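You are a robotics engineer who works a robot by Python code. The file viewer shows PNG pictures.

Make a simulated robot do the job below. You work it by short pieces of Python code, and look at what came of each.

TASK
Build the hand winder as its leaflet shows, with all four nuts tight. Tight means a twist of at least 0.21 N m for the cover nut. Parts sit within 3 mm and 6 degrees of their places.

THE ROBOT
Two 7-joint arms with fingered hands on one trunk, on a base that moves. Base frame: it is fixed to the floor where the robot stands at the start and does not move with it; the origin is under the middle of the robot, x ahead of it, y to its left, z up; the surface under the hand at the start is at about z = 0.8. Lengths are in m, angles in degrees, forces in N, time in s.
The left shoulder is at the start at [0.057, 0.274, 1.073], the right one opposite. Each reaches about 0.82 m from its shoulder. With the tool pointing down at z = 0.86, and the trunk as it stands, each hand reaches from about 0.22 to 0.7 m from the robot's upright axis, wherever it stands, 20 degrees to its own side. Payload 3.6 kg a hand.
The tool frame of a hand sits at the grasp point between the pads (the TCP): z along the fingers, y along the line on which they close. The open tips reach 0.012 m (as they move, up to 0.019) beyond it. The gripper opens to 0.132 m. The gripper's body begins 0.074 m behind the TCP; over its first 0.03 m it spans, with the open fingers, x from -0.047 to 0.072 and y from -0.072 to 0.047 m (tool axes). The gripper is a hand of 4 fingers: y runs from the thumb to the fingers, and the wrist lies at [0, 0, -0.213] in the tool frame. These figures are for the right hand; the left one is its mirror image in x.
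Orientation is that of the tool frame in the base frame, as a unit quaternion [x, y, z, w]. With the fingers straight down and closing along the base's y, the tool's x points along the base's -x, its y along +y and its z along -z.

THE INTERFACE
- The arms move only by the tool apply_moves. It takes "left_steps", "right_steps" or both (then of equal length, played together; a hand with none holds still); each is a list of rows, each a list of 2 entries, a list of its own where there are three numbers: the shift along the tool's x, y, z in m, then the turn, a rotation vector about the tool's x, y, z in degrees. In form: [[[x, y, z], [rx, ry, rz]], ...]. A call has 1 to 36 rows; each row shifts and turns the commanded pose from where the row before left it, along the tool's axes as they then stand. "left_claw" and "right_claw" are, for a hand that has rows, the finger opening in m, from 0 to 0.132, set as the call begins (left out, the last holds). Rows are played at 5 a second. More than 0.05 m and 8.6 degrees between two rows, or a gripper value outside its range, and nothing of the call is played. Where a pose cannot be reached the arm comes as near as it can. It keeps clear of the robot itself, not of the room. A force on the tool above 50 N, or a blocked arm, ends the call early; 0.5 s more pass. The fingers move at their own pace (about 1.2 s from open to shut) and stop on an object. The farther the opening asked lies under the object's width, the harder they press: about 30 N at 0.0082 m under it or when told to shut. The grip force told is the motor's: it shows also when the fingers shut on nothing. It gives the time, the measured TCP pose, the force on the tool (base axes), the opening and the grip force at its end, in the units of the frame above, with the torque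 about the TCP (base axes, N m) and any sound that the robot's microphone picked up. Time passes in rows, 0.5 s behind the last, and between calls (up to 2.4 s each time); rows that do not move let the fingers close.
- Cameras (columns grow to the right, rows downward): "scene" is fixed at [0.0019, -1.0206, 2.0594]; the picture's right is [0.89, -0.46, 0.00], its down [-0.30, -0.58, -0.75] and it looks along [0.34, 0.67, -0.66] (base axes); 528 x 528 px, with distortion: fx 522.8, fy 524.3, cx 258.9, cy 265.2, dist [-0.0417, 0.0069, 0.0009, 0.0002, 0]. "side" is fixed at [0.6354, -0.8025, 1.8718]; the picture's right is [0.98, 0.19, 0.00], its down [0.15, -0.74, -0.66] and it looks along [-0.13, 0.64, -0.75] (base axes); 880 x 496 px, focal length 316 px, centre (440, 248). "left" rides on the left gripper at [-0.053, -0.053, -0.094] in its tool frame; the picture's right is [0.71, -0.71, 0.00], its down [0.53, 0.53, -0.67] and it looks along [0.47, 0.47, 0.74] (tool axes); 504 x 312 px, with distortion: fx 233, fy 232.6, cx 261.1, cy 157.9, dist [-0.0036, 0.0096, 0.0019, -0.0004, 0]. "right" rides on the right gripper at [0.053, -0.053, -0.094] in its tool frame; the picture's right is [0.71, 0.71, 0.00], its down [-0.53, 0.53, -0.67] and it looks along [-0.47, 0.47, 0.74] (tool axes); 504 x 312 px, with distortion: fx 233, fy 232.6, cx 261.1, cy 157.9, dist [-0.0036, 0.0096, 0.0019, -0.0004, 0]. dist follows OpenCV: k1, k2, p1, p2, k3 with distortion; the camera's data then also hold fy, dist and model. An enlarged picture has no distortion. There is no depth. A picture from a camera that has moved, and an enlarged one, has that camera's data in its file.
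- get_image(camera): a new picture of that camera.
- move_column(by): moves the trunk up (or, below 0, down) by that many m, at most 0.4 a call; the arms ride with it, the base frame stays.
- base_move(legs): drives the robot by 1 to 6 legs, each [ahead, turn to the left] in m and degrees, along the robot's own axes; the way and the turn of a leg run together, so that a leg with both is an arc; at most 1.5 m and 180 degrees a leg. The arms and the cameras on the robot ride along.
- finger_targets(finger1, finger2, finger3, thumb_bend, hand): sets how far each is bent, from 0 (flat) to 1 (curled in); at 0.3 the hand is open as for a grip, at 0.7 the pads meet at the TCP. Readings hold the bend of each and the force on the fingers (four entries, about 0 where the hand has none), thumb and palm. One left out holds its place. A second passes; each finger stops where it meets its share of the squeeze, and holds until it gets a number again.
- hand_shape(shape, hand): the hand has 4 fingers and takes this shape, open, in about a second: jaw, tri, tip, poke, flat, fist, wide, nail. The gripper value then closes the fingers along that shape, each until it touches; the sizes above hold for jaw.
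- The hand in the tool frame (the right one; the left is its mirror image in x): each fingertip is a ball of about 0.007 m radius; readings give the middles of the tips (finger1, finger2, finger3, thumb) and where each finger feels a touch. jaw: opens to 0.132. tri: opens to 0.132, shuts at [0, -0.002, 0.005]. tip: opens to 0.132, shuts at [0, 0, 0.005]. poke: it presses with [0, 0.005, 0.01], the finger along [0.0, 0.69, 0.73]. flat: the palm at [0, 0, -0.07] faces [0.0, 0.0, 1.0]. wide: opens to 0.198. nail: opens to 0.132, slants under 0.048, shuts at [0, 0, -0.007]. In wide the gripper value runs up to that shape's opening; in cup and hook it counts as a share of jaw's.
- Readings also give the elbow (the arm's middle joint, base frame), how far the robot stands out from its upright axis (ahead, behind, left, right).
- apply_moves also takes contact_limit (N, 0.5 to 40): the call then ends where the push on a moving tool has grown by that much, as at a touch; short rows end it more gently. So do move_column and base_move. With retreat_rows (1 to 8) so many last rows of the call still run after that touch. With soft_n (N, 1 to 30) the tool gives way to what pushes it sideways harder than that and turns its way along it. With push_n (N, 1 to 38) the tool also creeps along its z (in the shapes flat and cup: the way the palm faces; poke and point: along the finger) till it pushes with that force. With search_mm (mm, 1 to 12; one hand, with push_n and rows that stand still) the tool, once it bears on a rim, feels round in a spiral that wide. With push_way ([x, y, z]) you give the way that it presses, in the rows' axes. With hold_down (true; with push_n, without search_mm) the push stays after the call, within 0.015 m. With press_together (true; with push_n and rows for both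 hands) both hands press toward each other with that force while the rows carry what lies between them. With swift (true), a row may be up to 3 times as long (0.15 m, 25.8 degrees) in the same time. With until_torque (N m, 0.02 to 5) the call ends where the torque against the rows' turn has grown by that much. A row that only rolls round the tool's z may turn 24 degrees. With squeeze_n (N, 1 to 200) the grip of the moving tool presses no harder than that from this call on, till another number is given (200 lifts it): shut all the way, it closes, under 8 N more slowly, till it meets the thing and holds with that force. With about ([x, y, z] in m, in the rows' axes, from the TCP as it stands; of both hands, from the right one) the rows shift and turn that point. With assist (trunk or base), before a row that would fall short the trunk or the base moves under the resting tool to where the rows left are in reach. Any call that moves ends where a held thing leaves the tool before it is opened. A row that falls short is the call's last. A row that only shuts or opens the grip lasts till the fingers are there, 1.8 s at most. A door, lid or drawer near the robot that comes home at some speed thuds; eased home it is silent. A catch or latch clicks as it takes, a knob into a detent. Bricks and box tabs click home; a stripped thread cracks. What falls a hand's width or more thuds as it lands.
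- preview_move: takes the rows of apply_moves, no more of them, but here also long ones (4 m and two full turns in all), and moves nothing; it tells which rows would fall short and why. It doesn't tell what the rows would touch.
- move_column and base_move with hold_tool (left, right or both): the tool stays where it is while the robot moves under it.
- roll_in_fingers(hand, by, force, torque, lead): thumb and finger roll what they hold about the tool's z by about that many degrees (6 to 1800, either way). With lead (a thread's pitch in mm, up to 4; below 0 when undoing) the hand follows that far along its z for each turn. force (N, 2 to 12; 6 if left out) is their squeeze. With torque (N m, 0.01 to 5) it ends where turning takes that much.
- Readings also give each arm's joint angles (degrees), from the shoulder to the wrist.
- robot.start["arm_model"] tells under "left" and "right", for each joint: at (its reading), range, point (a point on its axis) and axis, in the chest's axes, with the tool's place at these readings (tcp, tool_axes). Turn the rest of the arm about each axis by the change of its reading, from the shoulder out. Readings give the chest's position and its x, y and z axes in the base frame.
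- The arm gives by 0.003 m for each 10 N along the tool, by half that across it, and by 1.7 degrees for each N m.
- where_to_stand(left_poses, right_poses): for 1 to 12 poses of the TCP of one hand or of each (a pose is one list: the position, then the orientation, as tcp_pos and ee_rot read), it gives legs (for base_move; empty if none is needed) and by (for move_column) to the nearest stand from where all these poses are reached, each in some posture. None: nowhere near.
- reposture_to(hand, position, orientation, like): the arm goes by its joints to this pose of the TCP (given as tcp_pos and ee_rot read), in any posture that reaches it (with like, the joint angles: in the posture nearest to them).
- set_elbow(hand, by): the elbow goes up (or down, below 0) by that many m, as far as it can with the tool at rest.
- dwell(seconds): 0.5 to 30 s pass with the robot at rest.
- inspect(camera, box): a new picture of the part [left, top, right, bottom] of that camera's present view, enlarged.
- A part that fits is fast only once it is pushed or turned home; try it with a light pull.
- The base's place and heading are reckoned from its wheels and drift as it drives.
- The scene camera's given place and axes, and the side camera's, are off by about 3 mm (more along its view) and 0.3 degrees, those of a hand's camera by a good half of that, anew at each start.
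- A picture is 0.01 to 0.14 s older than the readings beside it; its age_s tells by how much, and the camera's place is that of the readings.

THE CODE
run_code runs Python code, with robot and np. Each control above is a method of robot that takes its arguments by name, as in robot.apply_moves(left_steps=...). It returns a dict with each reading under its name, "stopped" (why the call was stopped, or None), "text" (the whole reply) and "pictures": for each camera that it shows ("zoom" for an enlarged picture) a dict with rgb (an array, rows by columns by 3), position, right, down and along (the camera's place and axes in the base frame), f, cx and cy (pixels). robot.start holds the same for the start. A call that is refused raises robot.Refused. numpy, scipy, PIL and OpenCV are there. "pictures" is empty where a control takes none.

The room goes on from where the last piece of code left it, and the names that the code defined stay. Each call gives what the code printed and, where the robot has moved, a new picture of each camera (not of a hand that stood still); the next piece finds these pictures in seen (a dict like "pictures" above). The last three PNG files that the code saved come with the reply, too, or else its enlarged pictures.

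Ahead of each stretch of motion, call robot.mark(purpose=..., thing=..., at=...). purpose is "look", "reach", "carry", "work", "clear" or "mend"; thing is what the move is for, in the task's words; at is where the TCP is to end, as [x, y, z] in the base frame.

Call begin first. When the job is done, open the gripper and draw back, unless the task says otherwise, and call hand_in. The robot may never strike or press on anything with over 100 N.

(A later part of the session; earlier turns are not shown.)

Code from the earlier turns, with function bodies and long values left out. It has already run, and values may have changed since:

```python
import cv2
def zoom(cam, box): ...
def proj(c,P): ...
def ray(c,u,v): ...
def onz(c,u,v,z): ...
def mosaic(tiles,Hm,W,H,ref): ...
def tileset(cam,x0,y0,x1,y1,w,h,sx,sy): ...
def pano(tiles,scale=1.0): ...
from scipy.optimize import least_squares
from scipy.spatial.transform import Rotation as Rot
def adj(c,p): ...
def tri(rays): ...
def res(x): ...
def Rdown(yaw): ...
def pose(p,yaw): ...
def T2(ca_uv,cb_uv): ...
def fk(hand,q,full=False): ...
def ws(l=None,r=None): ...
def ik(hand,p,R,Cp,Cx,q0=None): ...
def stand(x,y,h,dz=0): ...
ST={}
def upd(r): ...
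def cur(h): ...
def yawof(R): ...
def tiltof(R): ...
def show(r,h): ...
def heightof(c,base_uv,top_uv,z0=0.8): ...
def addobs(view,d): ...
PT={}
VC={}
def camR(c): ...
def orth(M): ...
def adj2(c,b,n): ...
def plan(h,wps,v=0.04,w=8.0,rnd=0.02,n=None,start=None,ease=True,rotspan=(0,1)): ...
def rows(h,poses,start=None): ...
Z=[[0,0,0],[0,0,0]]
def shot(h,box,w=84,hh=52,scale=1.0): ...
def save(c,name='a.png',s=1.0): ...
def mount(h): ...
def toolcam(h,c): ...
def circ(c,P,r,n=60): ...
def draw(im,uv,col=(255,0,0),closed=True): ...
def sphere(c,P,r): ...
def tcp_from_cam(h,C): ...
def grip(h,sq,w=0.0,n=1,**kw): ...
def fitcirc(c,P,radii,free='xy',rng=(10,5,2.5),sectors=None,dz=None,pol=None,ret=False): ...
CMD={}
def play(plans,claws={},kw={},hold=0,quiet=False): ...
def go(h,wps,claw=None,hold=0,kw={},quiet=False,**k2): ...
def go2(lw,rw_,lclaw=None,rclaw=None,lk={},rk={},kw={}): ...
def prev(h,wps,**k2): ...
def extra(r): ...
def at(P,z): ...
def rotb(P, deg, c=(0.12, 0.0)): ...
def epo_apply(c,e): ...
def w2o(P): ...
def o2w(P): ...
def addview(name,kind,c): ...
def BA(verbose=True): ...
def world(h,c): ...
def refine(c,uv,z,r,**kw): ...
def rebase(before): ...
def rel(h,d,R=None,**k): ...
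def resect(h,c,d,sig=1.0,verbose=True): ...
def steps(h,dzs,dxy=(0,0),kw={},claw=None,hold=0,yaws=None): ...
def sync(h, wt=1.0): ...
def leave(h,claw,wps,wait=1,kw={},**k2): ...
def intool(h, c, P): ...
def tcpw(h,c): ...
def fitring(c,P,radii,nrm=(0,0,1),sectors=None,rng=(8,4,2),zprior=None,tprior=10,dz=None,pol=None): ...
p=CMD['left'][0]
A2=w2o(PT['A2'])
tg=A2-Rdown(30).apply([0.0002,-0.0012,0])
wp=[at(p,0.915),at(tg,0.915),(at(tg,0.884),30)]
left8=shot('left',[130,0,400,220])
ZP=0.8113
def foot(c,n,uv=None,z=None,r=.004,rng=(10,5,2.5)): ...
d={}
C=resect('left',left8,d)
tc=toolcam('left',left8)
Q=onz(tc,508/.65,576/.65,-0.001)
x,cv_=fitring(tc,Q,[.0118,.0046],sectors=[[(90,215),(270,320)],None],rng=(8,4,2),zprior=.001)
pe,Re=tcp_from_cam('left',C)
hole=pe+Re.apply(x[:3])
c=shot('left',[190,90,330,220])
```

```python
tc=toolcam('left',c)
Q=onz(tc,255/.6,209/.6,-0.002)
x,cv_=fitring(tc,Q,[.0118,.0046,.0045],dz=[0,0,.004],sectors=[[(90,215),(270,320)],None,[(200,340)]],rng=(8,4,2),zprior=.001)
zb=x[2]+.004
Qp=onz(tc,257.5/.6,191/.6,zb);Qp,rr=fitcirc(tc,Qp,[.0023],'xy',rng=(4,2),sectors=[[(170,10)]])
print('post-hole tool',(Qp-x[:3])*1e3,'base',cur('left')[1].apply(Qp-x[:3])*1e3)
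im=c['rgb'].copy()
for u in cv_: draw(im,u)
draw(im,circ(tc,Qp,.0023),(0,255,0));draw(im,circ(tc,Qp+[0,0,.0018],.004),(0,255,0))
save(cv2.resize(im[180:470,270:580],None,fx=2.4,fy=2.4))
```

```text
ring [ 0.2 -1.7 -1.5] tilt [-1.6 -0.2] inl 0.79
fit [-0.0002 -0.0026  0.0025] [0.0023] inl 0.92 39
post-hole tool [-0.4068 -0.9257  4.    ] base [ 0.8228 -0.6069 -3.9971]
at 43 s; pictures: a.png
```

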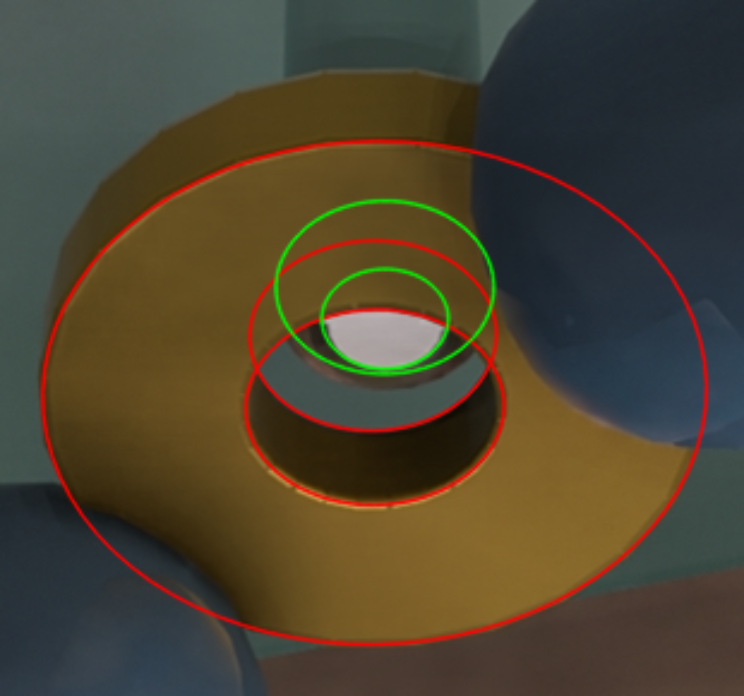

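```python
def play(plans,claws={},kw={},hold=0,quiet=False):
    a=dict(kw)
    for h,pl in plans.items():
        a[h+'_steps']=rows(h,pl,CMD[h])+[Z]*hold
        if claws.get(h) is not None: a[h+'_claw']=claws[h]
    r=upd(robot.apply_moves(**a))
    for h,pl in plans.items():
        rot=(CMD[h][1].inv()*pl[-1][1]).magnitude()>1e-4
        if r['stopped'] or any(x in kw for x in('push_n','soft_n')): CMD[h]=(cur(h)[0],cur(h)[1] if (rot and r['stopped']) or 'soft_n' in kw else pl[-1][1])
        else: CMD[h]=pl[-1]
        if not quiet: show(r,h)
        print('   meas-cmd mm',((cur(h)[0]-pl[-1][0])*1e3).round(1))
    extra(r);return r
def show(r,h):
    p,R=cur(h)
    print(h,'t',ST['clock'],'STOPPED' if r.get('stopped') else '','p',p,'yaw %.1f'%yawof(R),'tilt',tiltof(R).round(2),'F',ST[h+'_ft_force'],'M',ST[h+'_moment'],'w',ST[h+'_width'],'gf',ST[h+'_finger_force'])
    print('   tips',(np.array(ST[h+'_fingertips'])*1e3).round(1).tolist(),'ff',ST[h+'_finger forces'],'q',ST[h+'_joint angles'])
r=steps('left',[0]+[-.0015]*4+[-.003]+[-.0048]*7,dxy=(0.0010,-0.0007),kw=dict(contact_limit=3.5))
c=shot('left',[190,90,330,220]);save(c,s=.6)
```

```text
left t 46.0  p [ 0.4821 -0.1031  0.8273] yaw 29.8 tilt [ 0.14 -0.08] F [0.9, -0.7, -0.5] M [0.02, 0.0, 0.0] w 0.0178 gf 4.7
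   tips [[-86.9, -0.4, -2.3], [0.4, 14.5, -6.7], [86.8, 0.5, -1.4], [-0.9, -15.7, -6.5]] ff [0.0, 4.2, 0.0, 0.1, 4.4, 0.1] q [98.8, 13.3, -81.7, 88.9, -87.1, 80.9, 39.8]
   meas-cmd mm [-0.5  0.   1.9]
  >> left_touch: [-, [-0.0004, 0.0105, -0.0008], -, [0.0, -0.0115, -0.0003]]
at 46 s; pictures: scene, left, side, a.png
```

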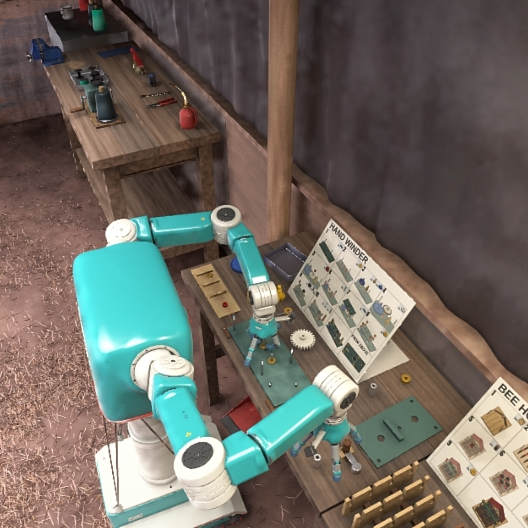

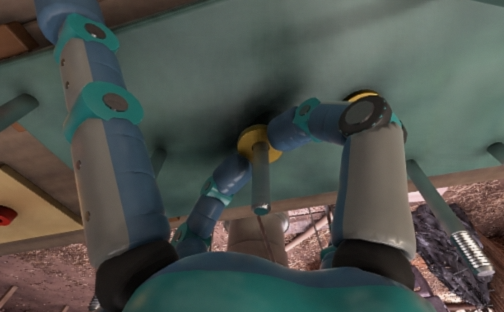

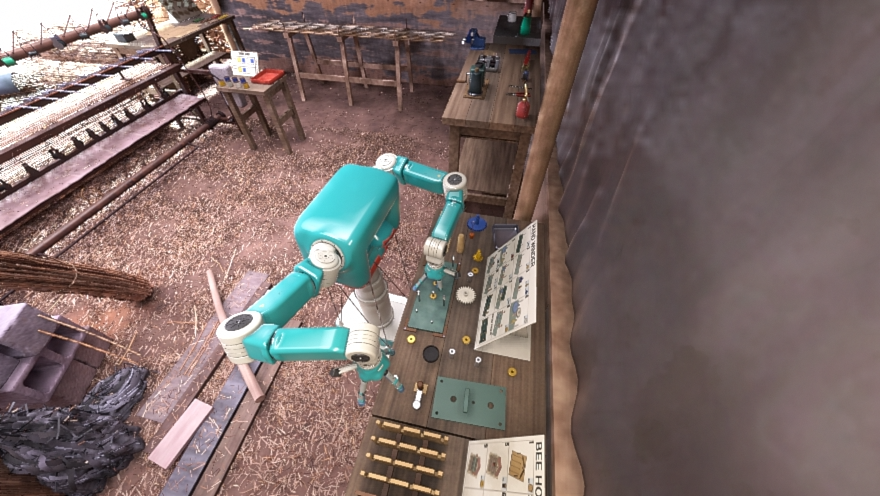

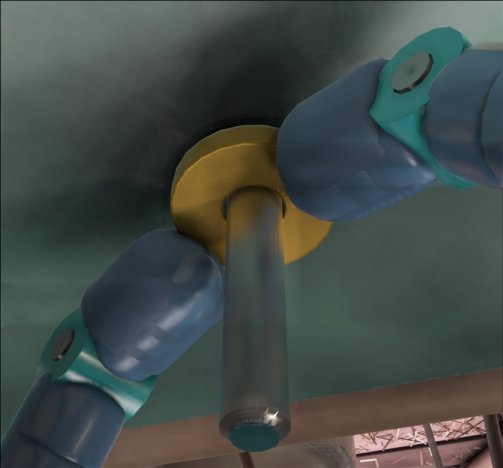

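```python
sync('left',0.5)
p=CMD['left'][0];w3=w2o(PT['w3'])
wp=[at(p,0.92),at(w3,0.92),(at(w3,0.824),-73)]
if prev('left',wp,rnd=.03,rotspan=(0.15,0.85)):
    robot.mark(purpose='reach',thing='third washer',at=at(w3,0.805))
    r=leave('left',0.034,wp,rnd=.03,rotspan=(0.15,0.85),w=8.4)
    left9=shot('left',[170,60,350,200]);save(left9,s=.7)
```

```text
every row is in reach
left t 51.4  p [0.4692 0.2815 0.8242] yaw -73.0 tilt [-0.04 -0.25] F [-0.6, 0.5, 0.5] M [0.01, 0.01, -0.01] w 0.034 gf 0.1
   tips [[-95.6, 0.9, -8.2], [-0.1, 24.2, -7.1], [95.9, 0.5, -8.7], [0.3, -24.3, -7.5]] ff [0.0, 0.1, 0.0, 0.0, 0.0, 0.0] q [64.4, 85.6, -64.2, 138.2, -92.2, 80.3, -89.8]
   meas-cmd mm [ 1.5 -0.2  0.2]
at 51 s; pictures: scene, left, side, a.png
```

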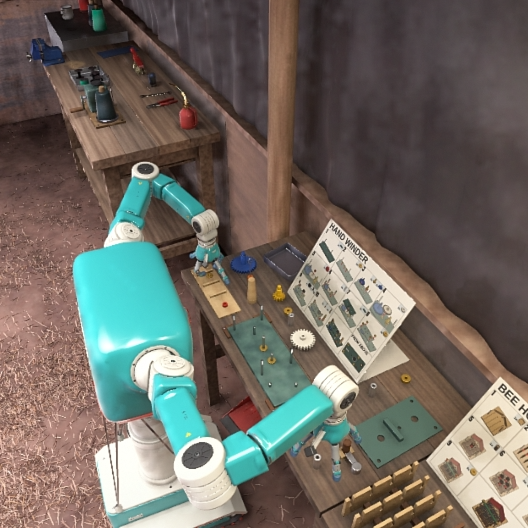

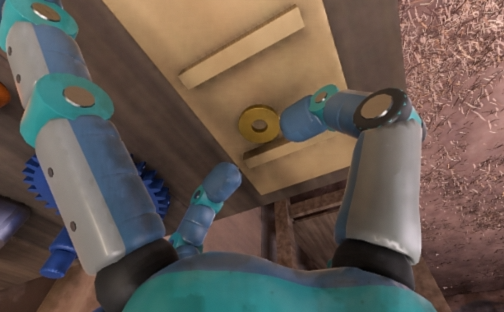

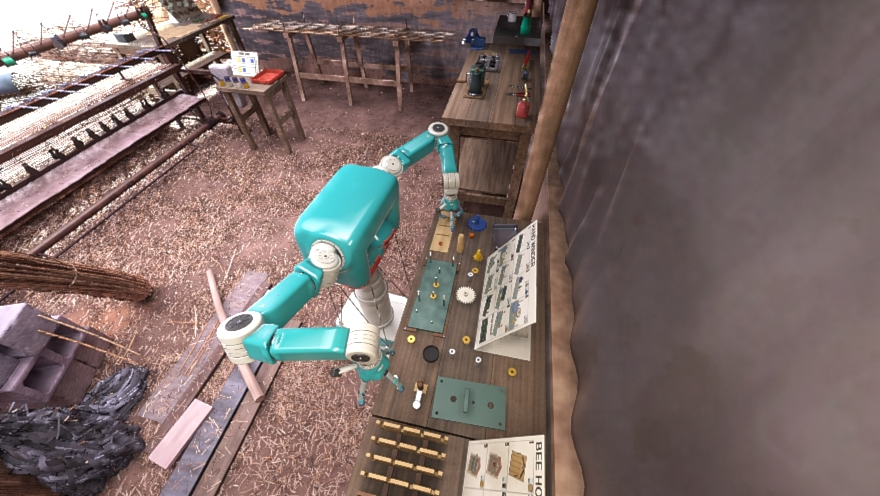

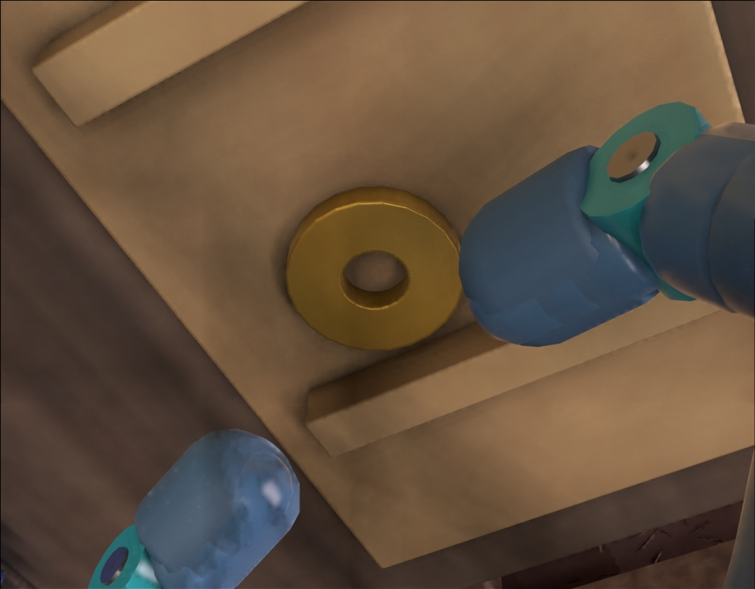

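```python
pw,Rw=tcpw('left',left9);tc=toolcam('left',left9)
Q=onz(tc,376/.7,280/.7,pw[2]-0.8087);Q,_=fitcirc(tc,Q,[.0118,.0046],'xy',rng=(8,4,2),sectors=[[(160,330)],None])
Wq=Rw.apply(Q);print(pw,Wq)
for uv,z_ in [((306,424),.8127),((308,392),.8047),((465,328),.8047),((333,455),.8127),((33,68),.8127),((79,125),.8127),((384,568),.8047),((120,240),.8047)]:
    print(uv,((Rw.apply(onz(tc,uv[0]/.7,uv[1]/.7,pw[2]-z_))-Wq)*1e3).round(1))
```

```text
fit [-0.0017 -0.0023  0.0157] [0.0118 0.0046] inl 0.75 108
[0.4681 0.2811 0.8244] [-0.0017 -0.0024 -0.0157]
(306, 424) [19.5 15.3  3.9]
(308, 392) [20.  15.8 -4.1]
(465, 328) [-6.3 15.9 -4. ]
(333, 455) [19.2 22.6  3.9]
(33, 68) [ 18.7 -44.5   4.1]
(79, 125) [ 18.6 -36.9   4. ]
(384, 568) [29.5 58.7 -4.2]
(120, 240) [ 28.5 -19.3  -4. ]
at 51 s; pictures: none, as the robot has not moved
```

```python
ax=np.array([np.cos(np.radians(13)),np.sin(np.radians(13)),0])
Rt=Rot.from_rotvec(ax*np.radians(-4))*Rdown(-77)
d=Wq.copy();d[2]=0.807-pw[2];d[:2]+=[0.0,-0.0002]
r=go('left',[(CMD['left'][0]+d,Rt)],v=0.01)
r=steps('left',[0]*3,kw=dict(push_n=3))
c=shot('left',[190,90,330,200]);save(c,s=.6)
tc=toolcam('left',c)
x,cv_=fitring(tc,[0,0,-0.004],[.0118,.0046],sectors=[[(160,330)],None],rng=(20,10,4,2),zprior=.001)
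```

```text
left t 54.4  p [0.4668 0.279  0.8087] yaw -77.2 tilt [ 0.88 -3.49] F [-0.1, 0.5, 1.6] M [0.04, 0.05, 0.0] w 0.0338 gf 0.0
   tips [[-95.6, 0.9, -8.2], [-0.1, 24.2, -7.1], [95.9, 0.5, -8.7], [0.0, -23.4, -7.3]] ff [0.0, 0.1, 0.0, 0.0, 0.1, 0.0] q [64.9, 87.9, -69.0, 139.1, -94.6, 72.9, -95.0]
   meas-cmd mm [ 0.8 -0.1  2.1]
left t 55.3  p [0.468  0.2793 0.8056] yaw -77.2 tilt [ 0.88 -3.49] F [-0.8, 0.3, 1.6] M [0.05, 0.06, 0.03] w 0.0337 gf 0.1
   tips [[-95.6, 0.9, -8.2], [-0.1, 24.2, -7.1], [95.9, 0.5, -8.7], [-0.2, -23.8, -7.2]] ff [0.0, 0.8, 0.0, 0.1, 1.0, 0.0] q [64.3, 87.3, -69.3, 138.8, -95.5, 72.7, -94.8]
   meas-cmd mm [ 2.   0.2 -1. ]
  >> left_mean force: [-0.2, 0.48, 0.47]
  >> left_touch: [-, [0.0042, 0.0204, 0.0006], -, [0.0045, -0.0203, -0.0002]]
  >> right_mean force: [0.09, 0.08, 0.05]
ring [-0.  -0.1 -3. ] tilt [ 3.2 -0.6] inl 0.64
at 55 s; pictures: scene, left, side, a.png
```

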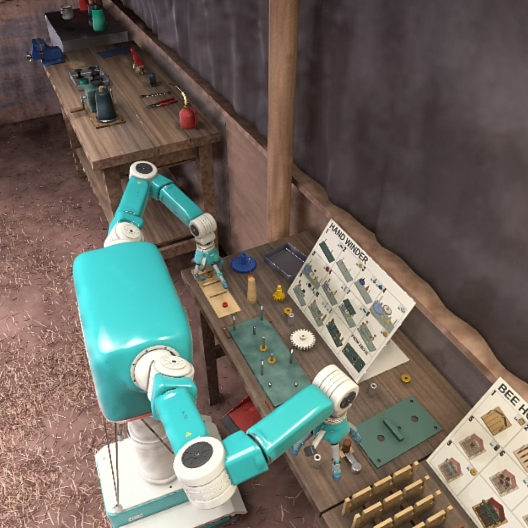

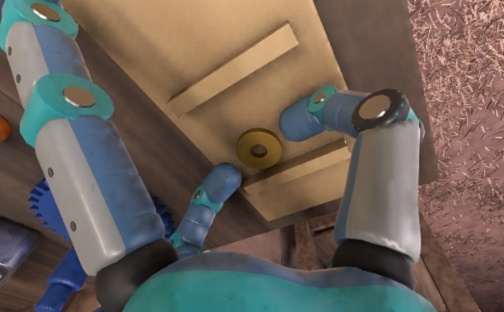

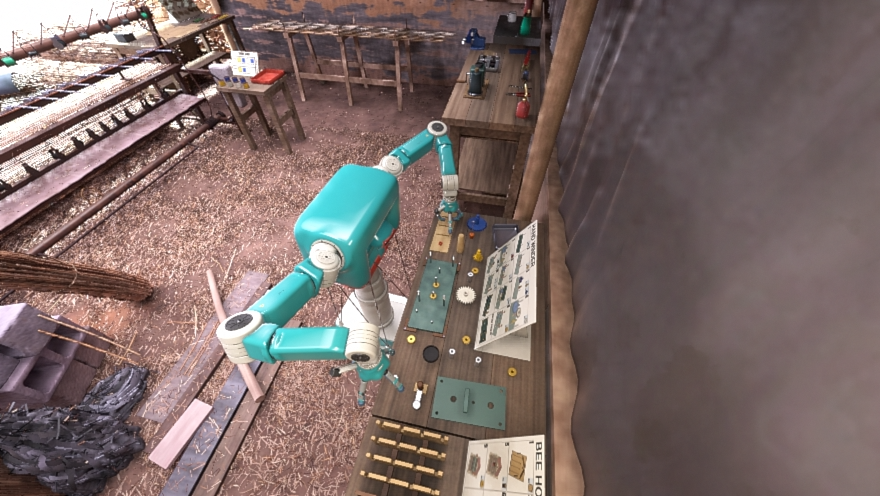

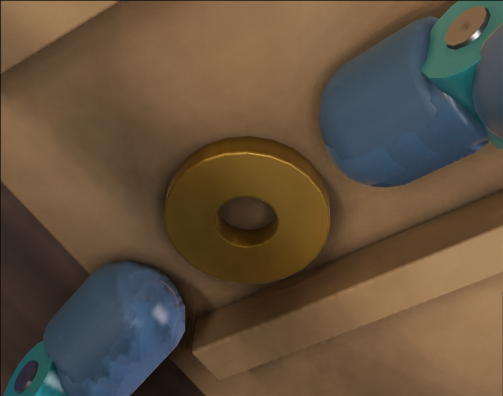

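```python
r=steps('left',[0]*4,claw=0.0,kw=dict(push_n=3,squeeze_n=5))
robot.mark(purpose='carry',thing='third washer to the crank axle',at=at(w2o(PT['A1']),0.826))
r=steps('left',[0.008,0.008,0.008])
c=shot('left',[190,90,330,200]);save(c,s=.6)
tc=toolcam('left',c)
x,cv_=fitring(tc,[0,-0.001,-0.001],[.0118,.0046],sectors=[[(90,215),(270,320)],None],rng=(20,10,4,2),zprior=.001)
```

```text
left t 56.9  p [0.4667 0.2793 0.8056] yaw -77.2 tilt [ 0.88 -3.49] F [-1.2, -0.3, 3.3] M [0.03, 0.03, 0.01] w 0.0195 gf 5.4
   tips [[-85.7, -0.3, -2.5], [0.0, 14.3, -7.7], [87.2, 0.6, -2.0], [0.3, -17.2, -6.8]] ff [0.1, 3.8, 1.1, 0.0, 4.6, 0.1] q [64.1, 87.3, -69.3, 138.7, -95.5, 72.7, -94.9]
   meas-cmd mm [-1.3  0.   0. ]
  >> left_mean force: [-0.09, 0.4, 2.41]
  >> left_touch: [-, [-0.0012, 0.0105, -0.0044], [0.082, -0.0005, 0.0001], [0.002, -0.0122, -0.0039]]
  >> right_mean force: [-0.03, -0.03, 0.17]
left t 57.9  p [0.4665 0.2796 0.8277] yaw -77.2 tilt [ 0.88 -3.49] F [-0.5, -0.3, 0.7] M [-0.03, 0.02, -0.02] w 0.0183 gf 5.1
   tips [[-79.3, -0.5, 1.8], [0.0, 14.3, -7.7], [77.8, 0.2, 2.4], [-0.4, -16.7, -6.2]] ff [0.0, 3.6, 0.1, 0.1, 3.7, 0.1] q [66.5, 88.9, -67.1, 139.4, -91.2, 74.5, -95.6]
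   meas-cmd mm [-0.2  0.3 -1.9]
  >> left_touch: [-, [-0.0006, 0.0099, -0.0023], -, [0.0001, -0.0113, -0.0022]]
ring [ 0.1 -0.9 -1.3] tilt [3.7 1.7] inl 0.64
at 58 s; pictures: scene, left, side, a.png
```

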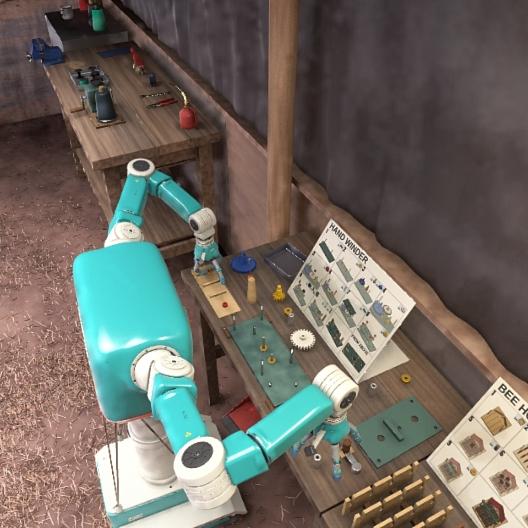

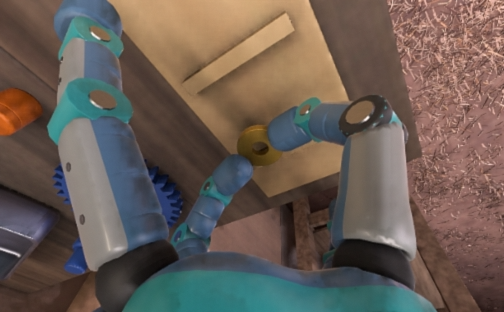

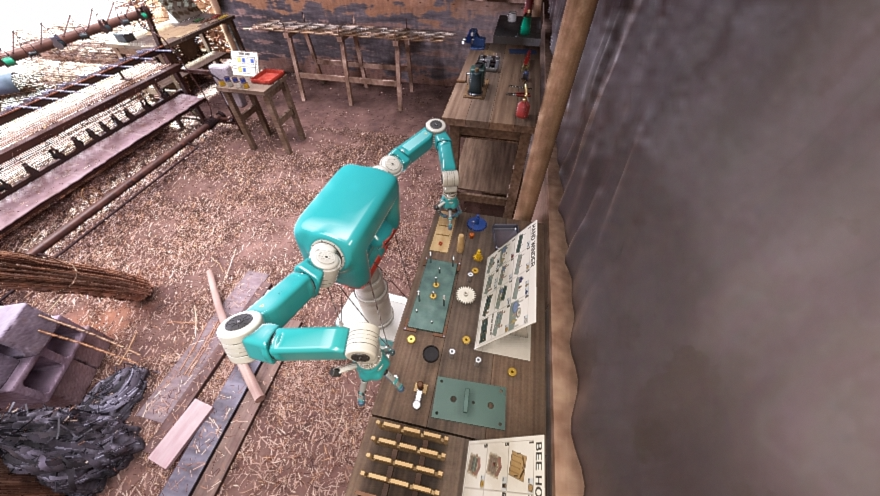

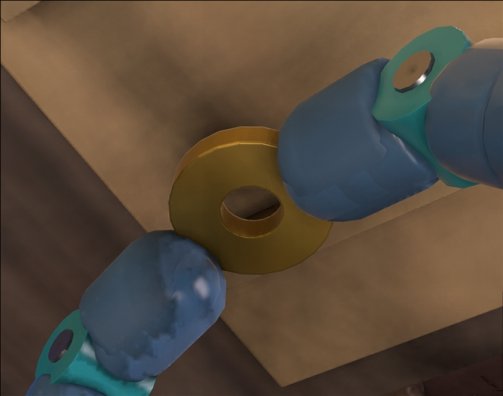

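```python
sync('left',0.5)
p=CMD['left'][0];A1=w2o(PT['A1'])
Rt=Rdown(-21)*Rot.from_rotvec(np.radians([-0.5,3,0])).inv()
tg=A1-Rt.apply([0.0,-0.0012,0])+[0.001,0,0]
wp=[at(p,0.92),at(tg,0.92),(at(tg,0.862),Rt)]
if prev('left',wp,rnd=.03,rotspan=(0.1,0.8)):
    r=go('left',wp,rnd=.03,rotspan=(0.1,0.8),w=8.4)
    left10=shot('left',[130,0,400,220]);save(left10,s=.6)
```

```text
every row is in reach
left t 61.1  p [ 0.4868 -0.038   0.86  ] yaw -21.0 tilt [ 2.76 -1.44] F [-0.1, 0.1, -0.6] M [0.0, -0.03, 0.0] w 0.0183 gf 4.9
   tips [[-78.9, -0.7, 1.8], [0.0, 14.3, -7.7], [77.8, 0.2, 2.4], [-0.4, -16.7, -6.2]] ff [0.0, 3.4, 0.1, 0.0, 3.3, 0.0] q [97.4, 26.6, -77.3, 105.6, -88.9, 84.0, -7.1]
   meas-cmd mm [ 1.2  0.  -2. ]
  >> left_touch: [-, [0.0004, 0.0093, -0.0008], -, [-0.0007, -0.0121, -0.002]]
at 61 s; pictures: scene, left, side, a.png
```

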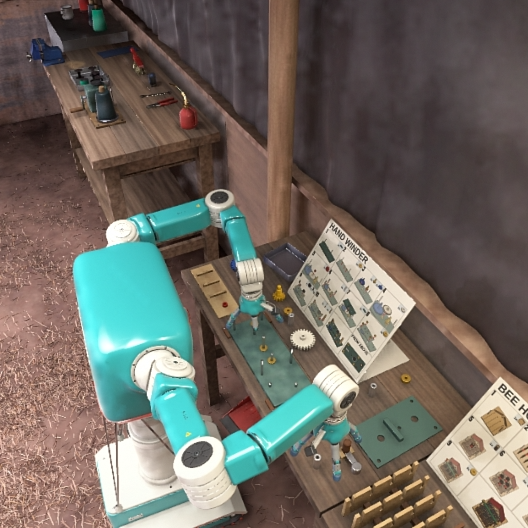

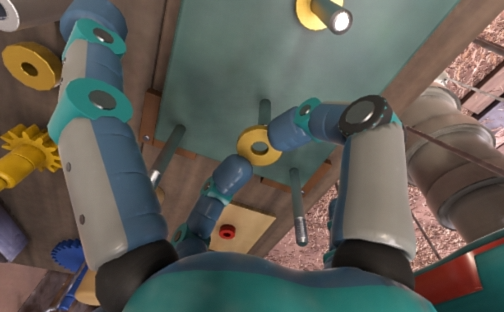

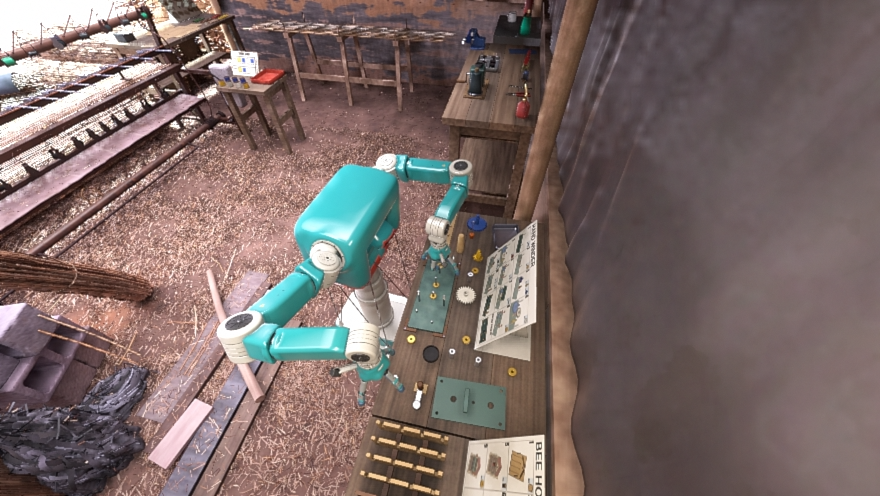

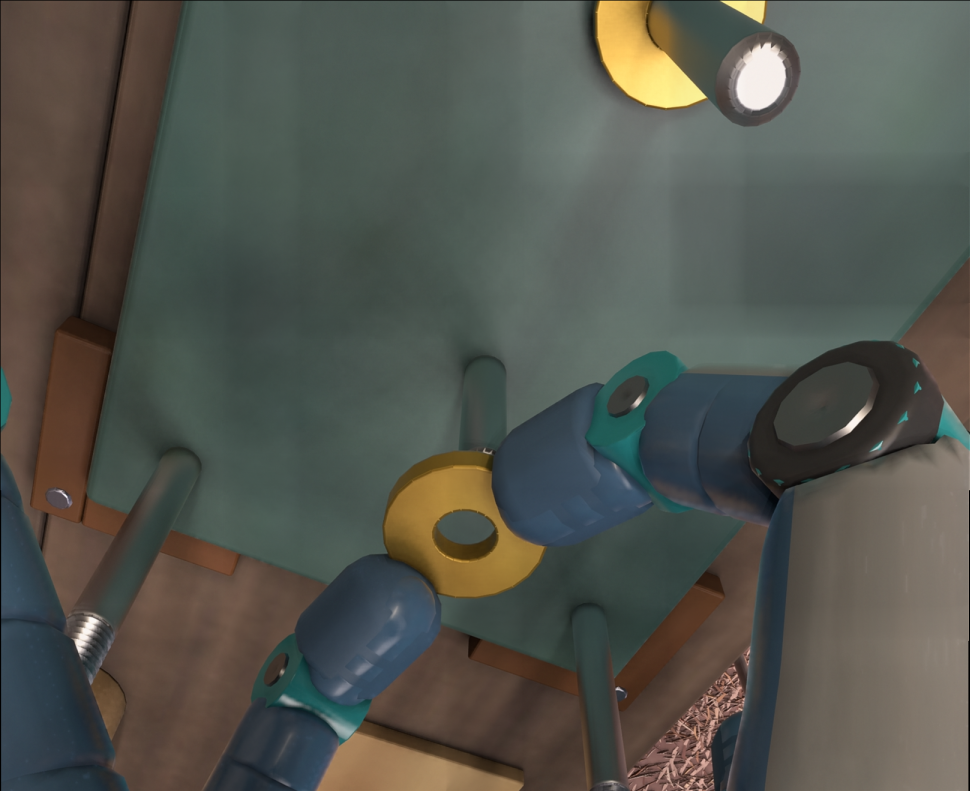

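```python
c=world('left',left10);d={}
for n,uv,r_ in [('A2',(761,78),.0025),('j2',(58,497),.0024)]:
    d[n]=refine(c,np.array(uv)/.6,PT[n][2],r_);print(n,proj(c,PT[n]))
addview('left10','left',left10);addobs('left10',d)
C=resect('left',left10,d)
for n in('A1','S2','S1'):
    kk,uv=foot(C,n);d[kk]=uv
C=resect('left',left10,d)
tc=toolcam('left',left10)
Q=onz(tc,465/.6,535/.6,-0.0015)
x,cv_=fitring(tc,Q,[.0118,.0046],sectors=[[(90,215),(270,320)],None],rng=(8,4,2),zprior=.001)
pe,Re=tcp_from_cam('left',C);hole=pe+Re.apply(x[:3]+[0,0,.002]);print('tcp',pe,tcpw('left',left10)[0],'hole',hole,PT['A1'])
```

```text
ref [1268.  130.] [1266.8  128.9] [0.0027] 0.54
A2 [1224.6065  155.0111]
  ref [ 97. 828.] [ 95.3 831.5] [0.0026] 0.78
j2 [ 94.7333 826.8034]
resect [ 0.7  2.3 -2.4] [-0.12  0.01 -0.14] res [-0.2  0.3  0.2 -0.9]
  foot A1 [-0.2  0.2  0. ] 0.82
  foot S2 [-0.4  0.2  0. ] 1.00
  foot S1 [0.1 0.3 0. ] 0.83
resect [ 0.6  2.5 -2.2] [-0.24 -0.06 -0.11] res [-0.2  1.1  0.7  0.1 -0.3 -1.1 -1.8 -1.4  1.8  0.2]
ring [-0.3 -1.2 -1.7] tilt [1.2 1.6] inl 0.75
tcp [ 0.4852 -0.0377  0.8599] [ 0.4852 -0.0392  0.8612] hole [ 0.4851 -0.0389  0.8596] [ 0.4834 -0.0398  0.8451]
at 61 s; pictures: none, as the robot has not moved
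```

```python
r=steps('left',[-.003]*3+[-.0018]*5+[-.004]*4,dxy=(-0.0015,-0.0014),kw=dict(contact_limit=3.5))
c=shot('left',[190,90,330,220]);save(c,s=.6)
```

```text
left t 63.9  p [ 0.4847 -0.0401  0.8282] yaw -21.0 tilt [ 2.76 -1.44] F [-0.6, 0.1, -0.1] M [0.02, 0.0, 0.01] w 0.0183 gf 4.8
   tips [[-78.9, -0.7, 1.8], [0.3, 14.7, -7.6], [77.8, 0.2, 2.4], [-0.4, -16.7, -6.2]] ff [0.1, 3.4, 0.0, 0.0, 4.0, 0.1] q [94.6, 25.0, -80.2, 105.3, -92.7, 81.7, -6.4]
   meas-cmd mm [ 0.6 -0.7  0.2]
  >> left_touch: [-, [0.0005, 0.01, -0.0007], -, [0.0002, -0.0123, -0.0019]]
at 64 s; pictures: scene, left, side, a.png
```

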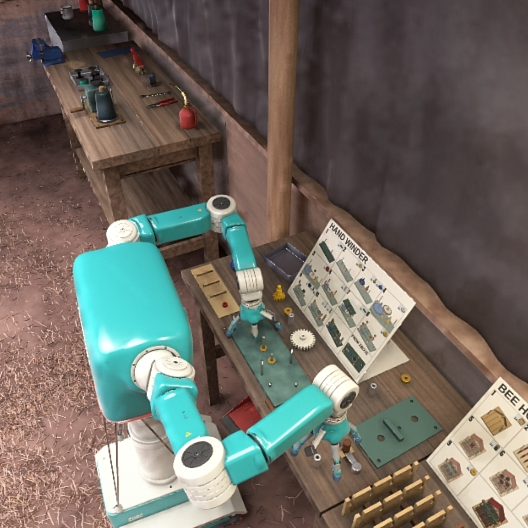

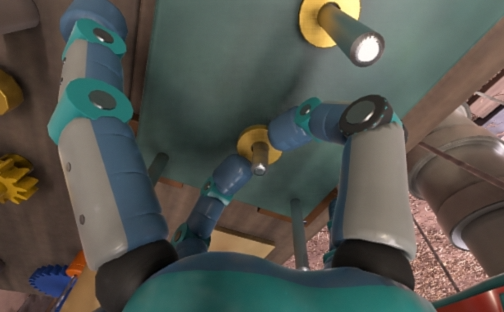

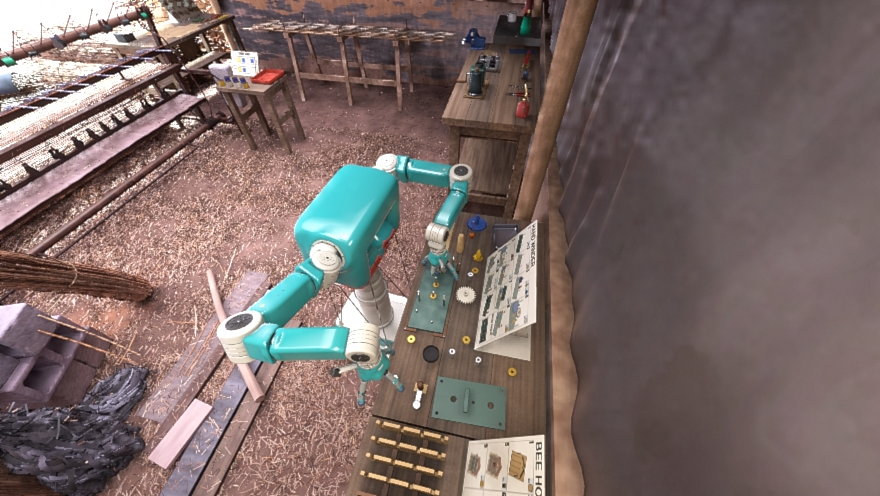

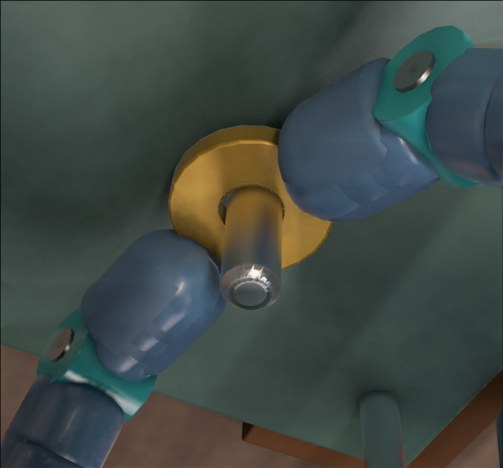

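```python
sync('left',0.5)
p=CMD['left'][0];B=w2o(PT['blue'])
wp=[at(p,0.94),[0.50,0.15,0.945],(at(B,0.93),0)]
if prev('left',wp,rnd=.05):
    robot.mark(purpose='reach',thing='blue gear',at=at(B,0.84))
    r=leave('left',0.034,wp,rnd=.05,rotspan=(0.2,1))
    r=upd(robot.hand_shape(shape='jaw',hand='left'));show(r,'left')
    left11=shot('left',[150,0,370,190]);save(left11,s=.7)
    c=zoom('side',[405,250,475,310]);save(c,'b.png',.8)
```

```text
every row is in reach
left t 68.2  p [0.6024 0.283  0.9291] yaw -0.1 tilt [-0.11  0.  ] F [-0.2, -0.3, -0.1] M [0.0, 0.03, -0.01] w 0.0346 gf 0.0
   tips [[-95.7, -0.1, -8.0], [-1.0, 23.0, -6.9], [93.8, -0.4, -8.4], [-0.5, -24.2, -7.2]] ff [0.1, 0.1, 0.1, 0.0, 0.0, 0.0] q [84.4, 76.0, -66.8, 106.4, -79.1, 92.8, -35.3]
   meas-cmd mm [ 1.   1.  -0.9]
left t 69.1  p [0.6005 0.2814 0.9294] yaw 0.1 tilt [-0.11 -0.23] F [-0.2, 0.5, -0.3] M [0.0, -0.03, 0.03] w 0.1287 gf 0.0
   tips [[-72.7, 0.1, 4.8], [0.3, 71.0, 5.3], [68.6, 0.2, 8.2], [-0.4, -71.3, 5.2]] ff [0.0, 0.0, 0.0, 0.0, 0.1, 0.1] q [84.4, 76.1, -66.8, 106.5, -79.0, 92.8, -35.0]
at 69 s; pictures: scene, left, side, a.png, b.png
```

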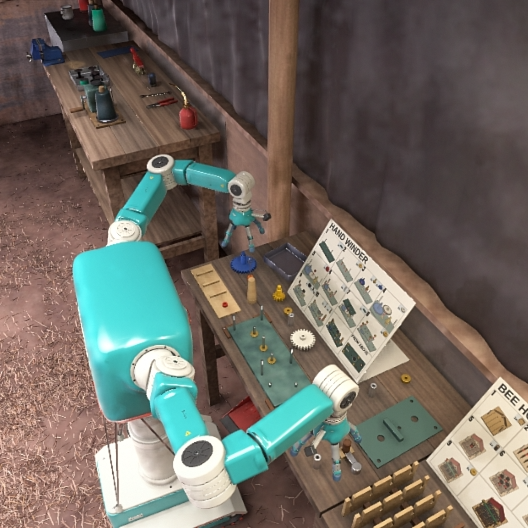

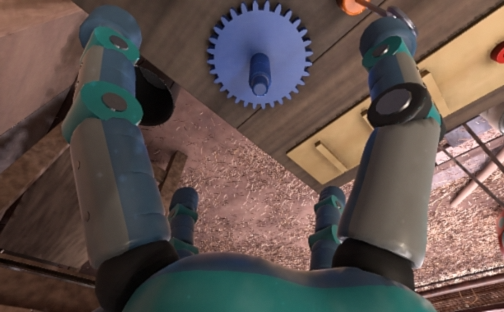

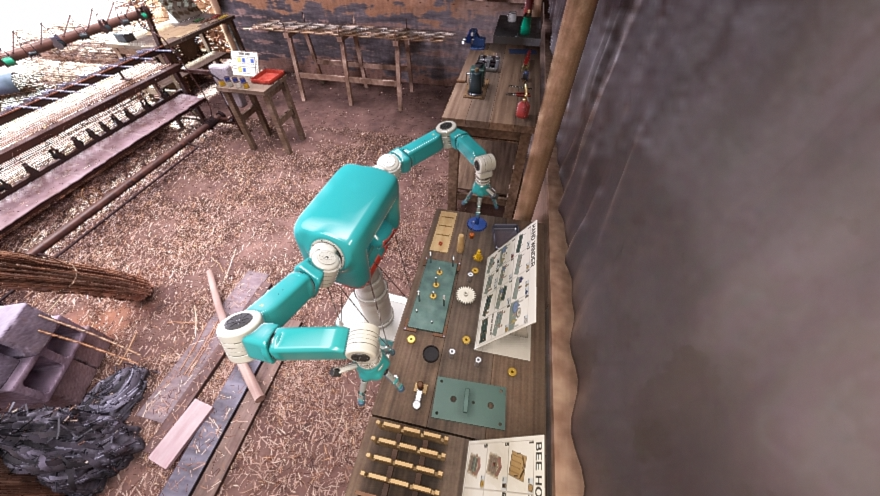

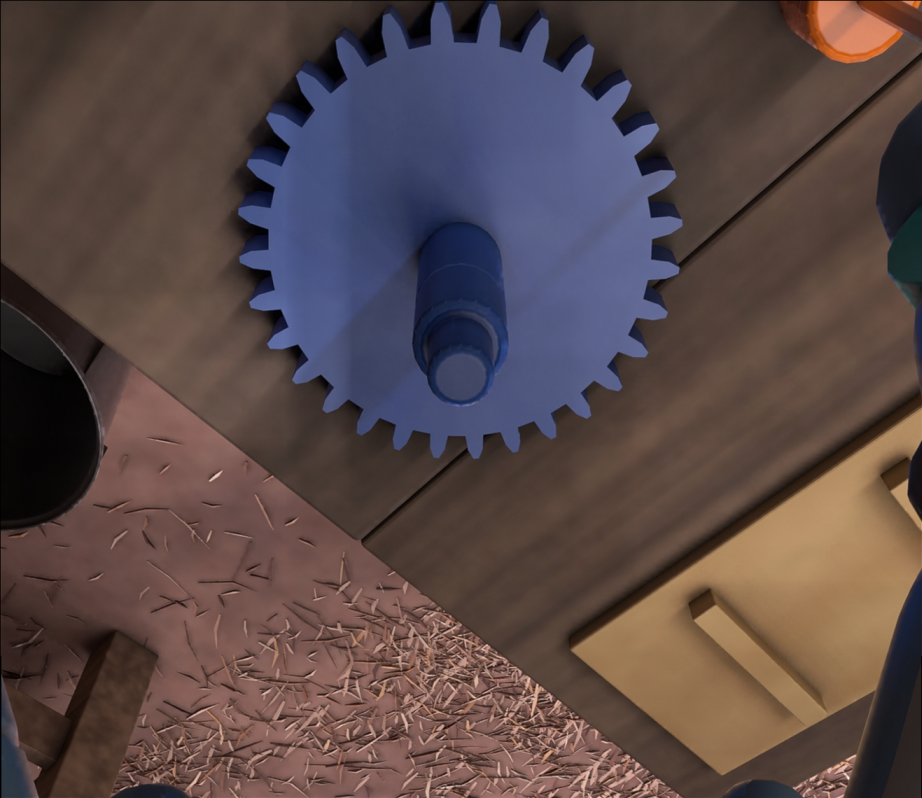

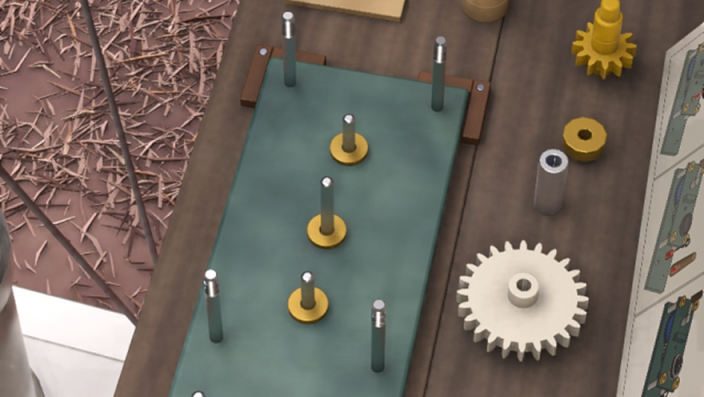

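```python
addview('left11','left',left11)
addobs('left11',dict(blue=np.array((461,376))/.7,bd1=np.array((722,774))/.7))
BA()
for n in['S1','S2','S3','S4','A1','A2','A3','blue','guide','cone','pinion']:print(n,PT[n])
tips=np.array([(490,3),(541,12),(584,38),(624,73),(656,125),(676,174),(681,222),(678,271),(664,315),(645,354),(620,388),(588,416),(553,437),(514,451),(475,458),(436,457),(397,448),(360,432),(326,410),(295,381),(269,346),(250,304),(241,259),(240,212),(248,162),(267,115),(298,72),(339,35),(386,10)])/.7
C=VC['left11']
for z_ in(0.8085,0.8105,0.8125):
    W=np.array([onz(C,*u,z_) for u in tips])[:,:2]
    s=least_squares(lambda x:np.linalg.norm(W-x[:2],axis=1)-x[2],[.6,.28,.048],loss='soft_l1',f_scale=.0003);print(z_,s.x,s.fun.std())
B=PT['blue']
fitcirc(C,at(B,0.8105),[.009],'xyr',sectors=[[(20,160)]],rng=(8,4,2))
im=left11['rgb'].copy()
for z_,r_ in[(0.8105,.009),(0.8255,.009),(0.8465,.009),(0.8465,.006),(B[2],.006),(0.8105,.048),(0.8005,.048),(0.8105,.0413)]: draw(im,circ(C,at(B,z_),r_))
save(im[0:680,320:1000])
```

```text
left [ 0.2 -2.  -2. ] [-0.06  0.21  0.02]
right [-1.1 -0.4  0.2] [-0.16  0.03  0.13]
left10 [-0.1  0.2 -0.8] [-0.07  0.03 -0.03]
left11 [ 0.2 -0.5  0.2] [-0.    0.07 -0.  ]
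epoch [-0.2397 -0.2798] -0.010500136809220158
bad []
S1 [0.4365 0.0047 0.8778]
S2 [0.5327 0.0035 0.8781]
S3 [ 0.4344 -0.1889  0.8784]
S4 [ 0.5308 -0.1898  0.8781]
A1 [ 0.484  -0.0417  0.8461]
A2 [ 0.4833 -0.1052  0.8665]
A3 [ 0.4828 -0.1586  0.846 ]
blue [0.601  0.2804 0.8617]
guide [0.5868 0.1956 0.8203]
cone [0.5479 0.1064 0.8962]
pinion [0.632  0.0693 0.8612]
0.8085 [0.6013 0.2801 0.0474] 0.00022381033324206457
0.8105 [0.6018 0.2796 0.047 ] 0.0002217141542846198
0.8125 [0.6023 0.2791 0.0466] 0.00021961811536604076
fit [0.6017 0.28   0.8105] [0.0089] inl 0.93 27
at 69 s; pictures: a.png
```

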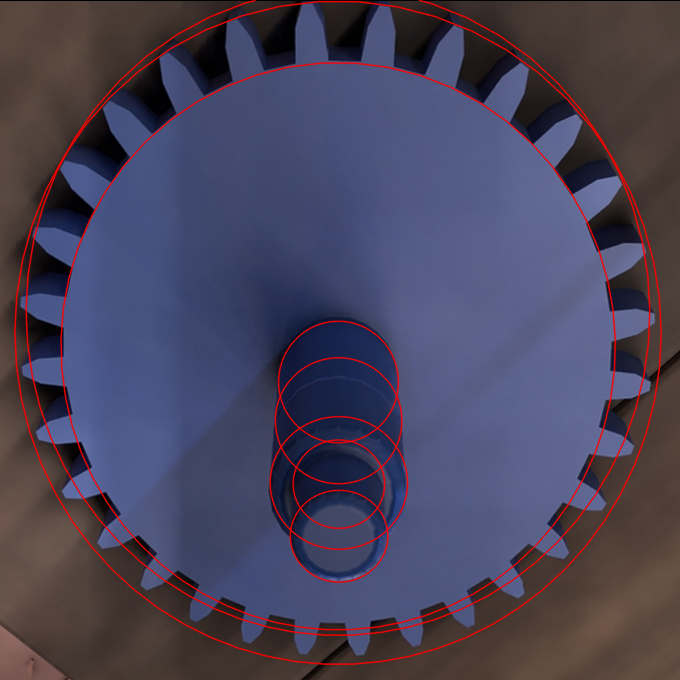

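```python
pe,Re=tcp_from_cam('left',VC['left11']);print(pe,o2w(cur('left')[0]))
d=np.array([0.6012,0.2802,0.840])-pe
r=go('left',[(CMD['left'][0]+d,None)],claw=0.036,v=0.02)
c=shot('left',[190,60,330,200]);save(c,s=.6)
```

```text
[0.6004 0.2812 0.9295] [0.6003 0.2811 0.9294]
left t 71.0  p [0.603  0.2799 0.8391] yaw 0.1 tilt [-0.11 -0.23] F [-0.5, -0.2, -0.4] M [-0.01, -0.01, 0.01] w 0.0407 gf 4.1
   tips [[-22.3, 0.3, 4.6], [-0.5, 22.5, 5.3], [22.3, 0.4, 5.8], [0.4, -28.8, 5.0]] ff [0.0, 0.1, 0.0, 0.1, 0.0, 0.0] q [76.5, 73.5, -71.4, 107.9, -87.2, 83.2, -33.9]
   meas-cmd mm [ 0.8 -1.  -1.4]
at 71 s; pictures: scene, left, side, a.png
```

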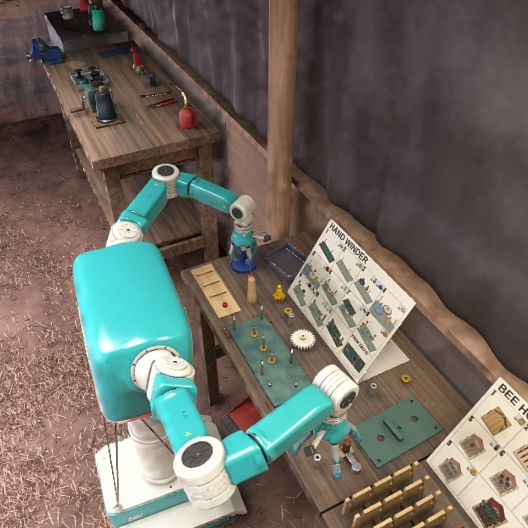

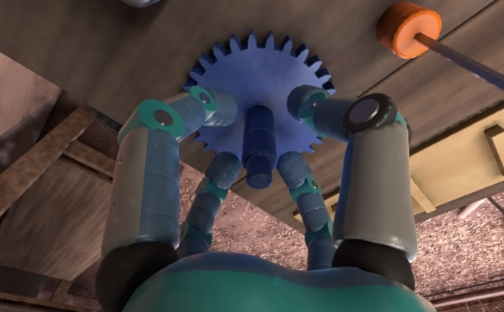

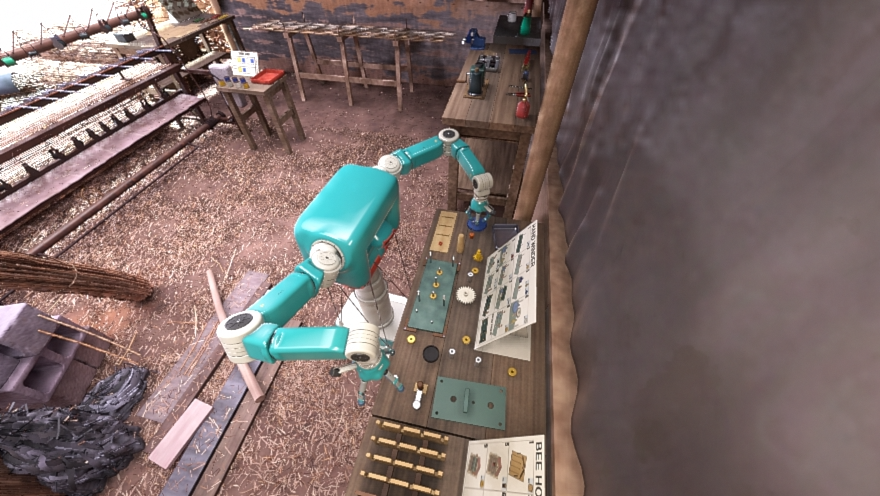

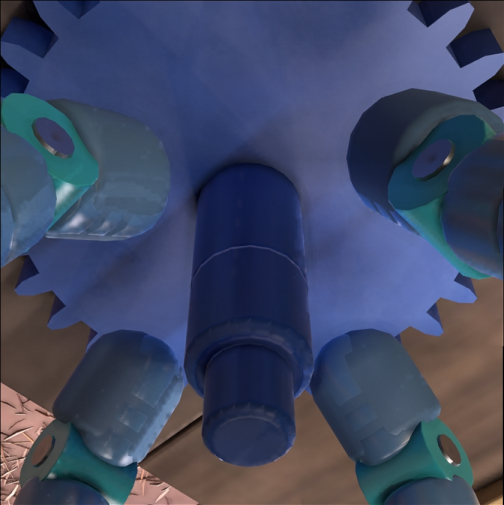

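```python
r=grip('left',10)
left12=shot('left',[175,20,345,200]);save(left12,s=.7)
```

```text
left t 72.7  p [0.603  0.2801 0.8391] yaw 0.1 tilt [-0.11 -0.11] F [0.3, 0.1, 0.5] M [0.04, -0.02, 0.03] w 0.0115 gf 10.3
   tips [[-12.3, 0.0, 5.7], [0.3, 11.7, 5.6], [12.6, 0.0, 5.4], [0.2, -12.7, 4.7]] ff [10.0, 10.3, 10.0, 0.1, 8.5, 0.0] q [76.5, 73.5, -71.4, 107.9, -87.2, 83.2, -33.9]
  >> left_mean force: [-0.05, 0.22, 0.34]
  >> left_touch: [[-0.0085, -0.0004, 0.0058], [-0.0002, 0.0082, 0.0056], [0.0089, 0.0001, 0.0064], [-0.0006, -0.0086, 0.0051]]
  >> right_mean force: [0.15, 0.07, -0.09]
at 73 s; pictures: scene, left, side, a.png
```

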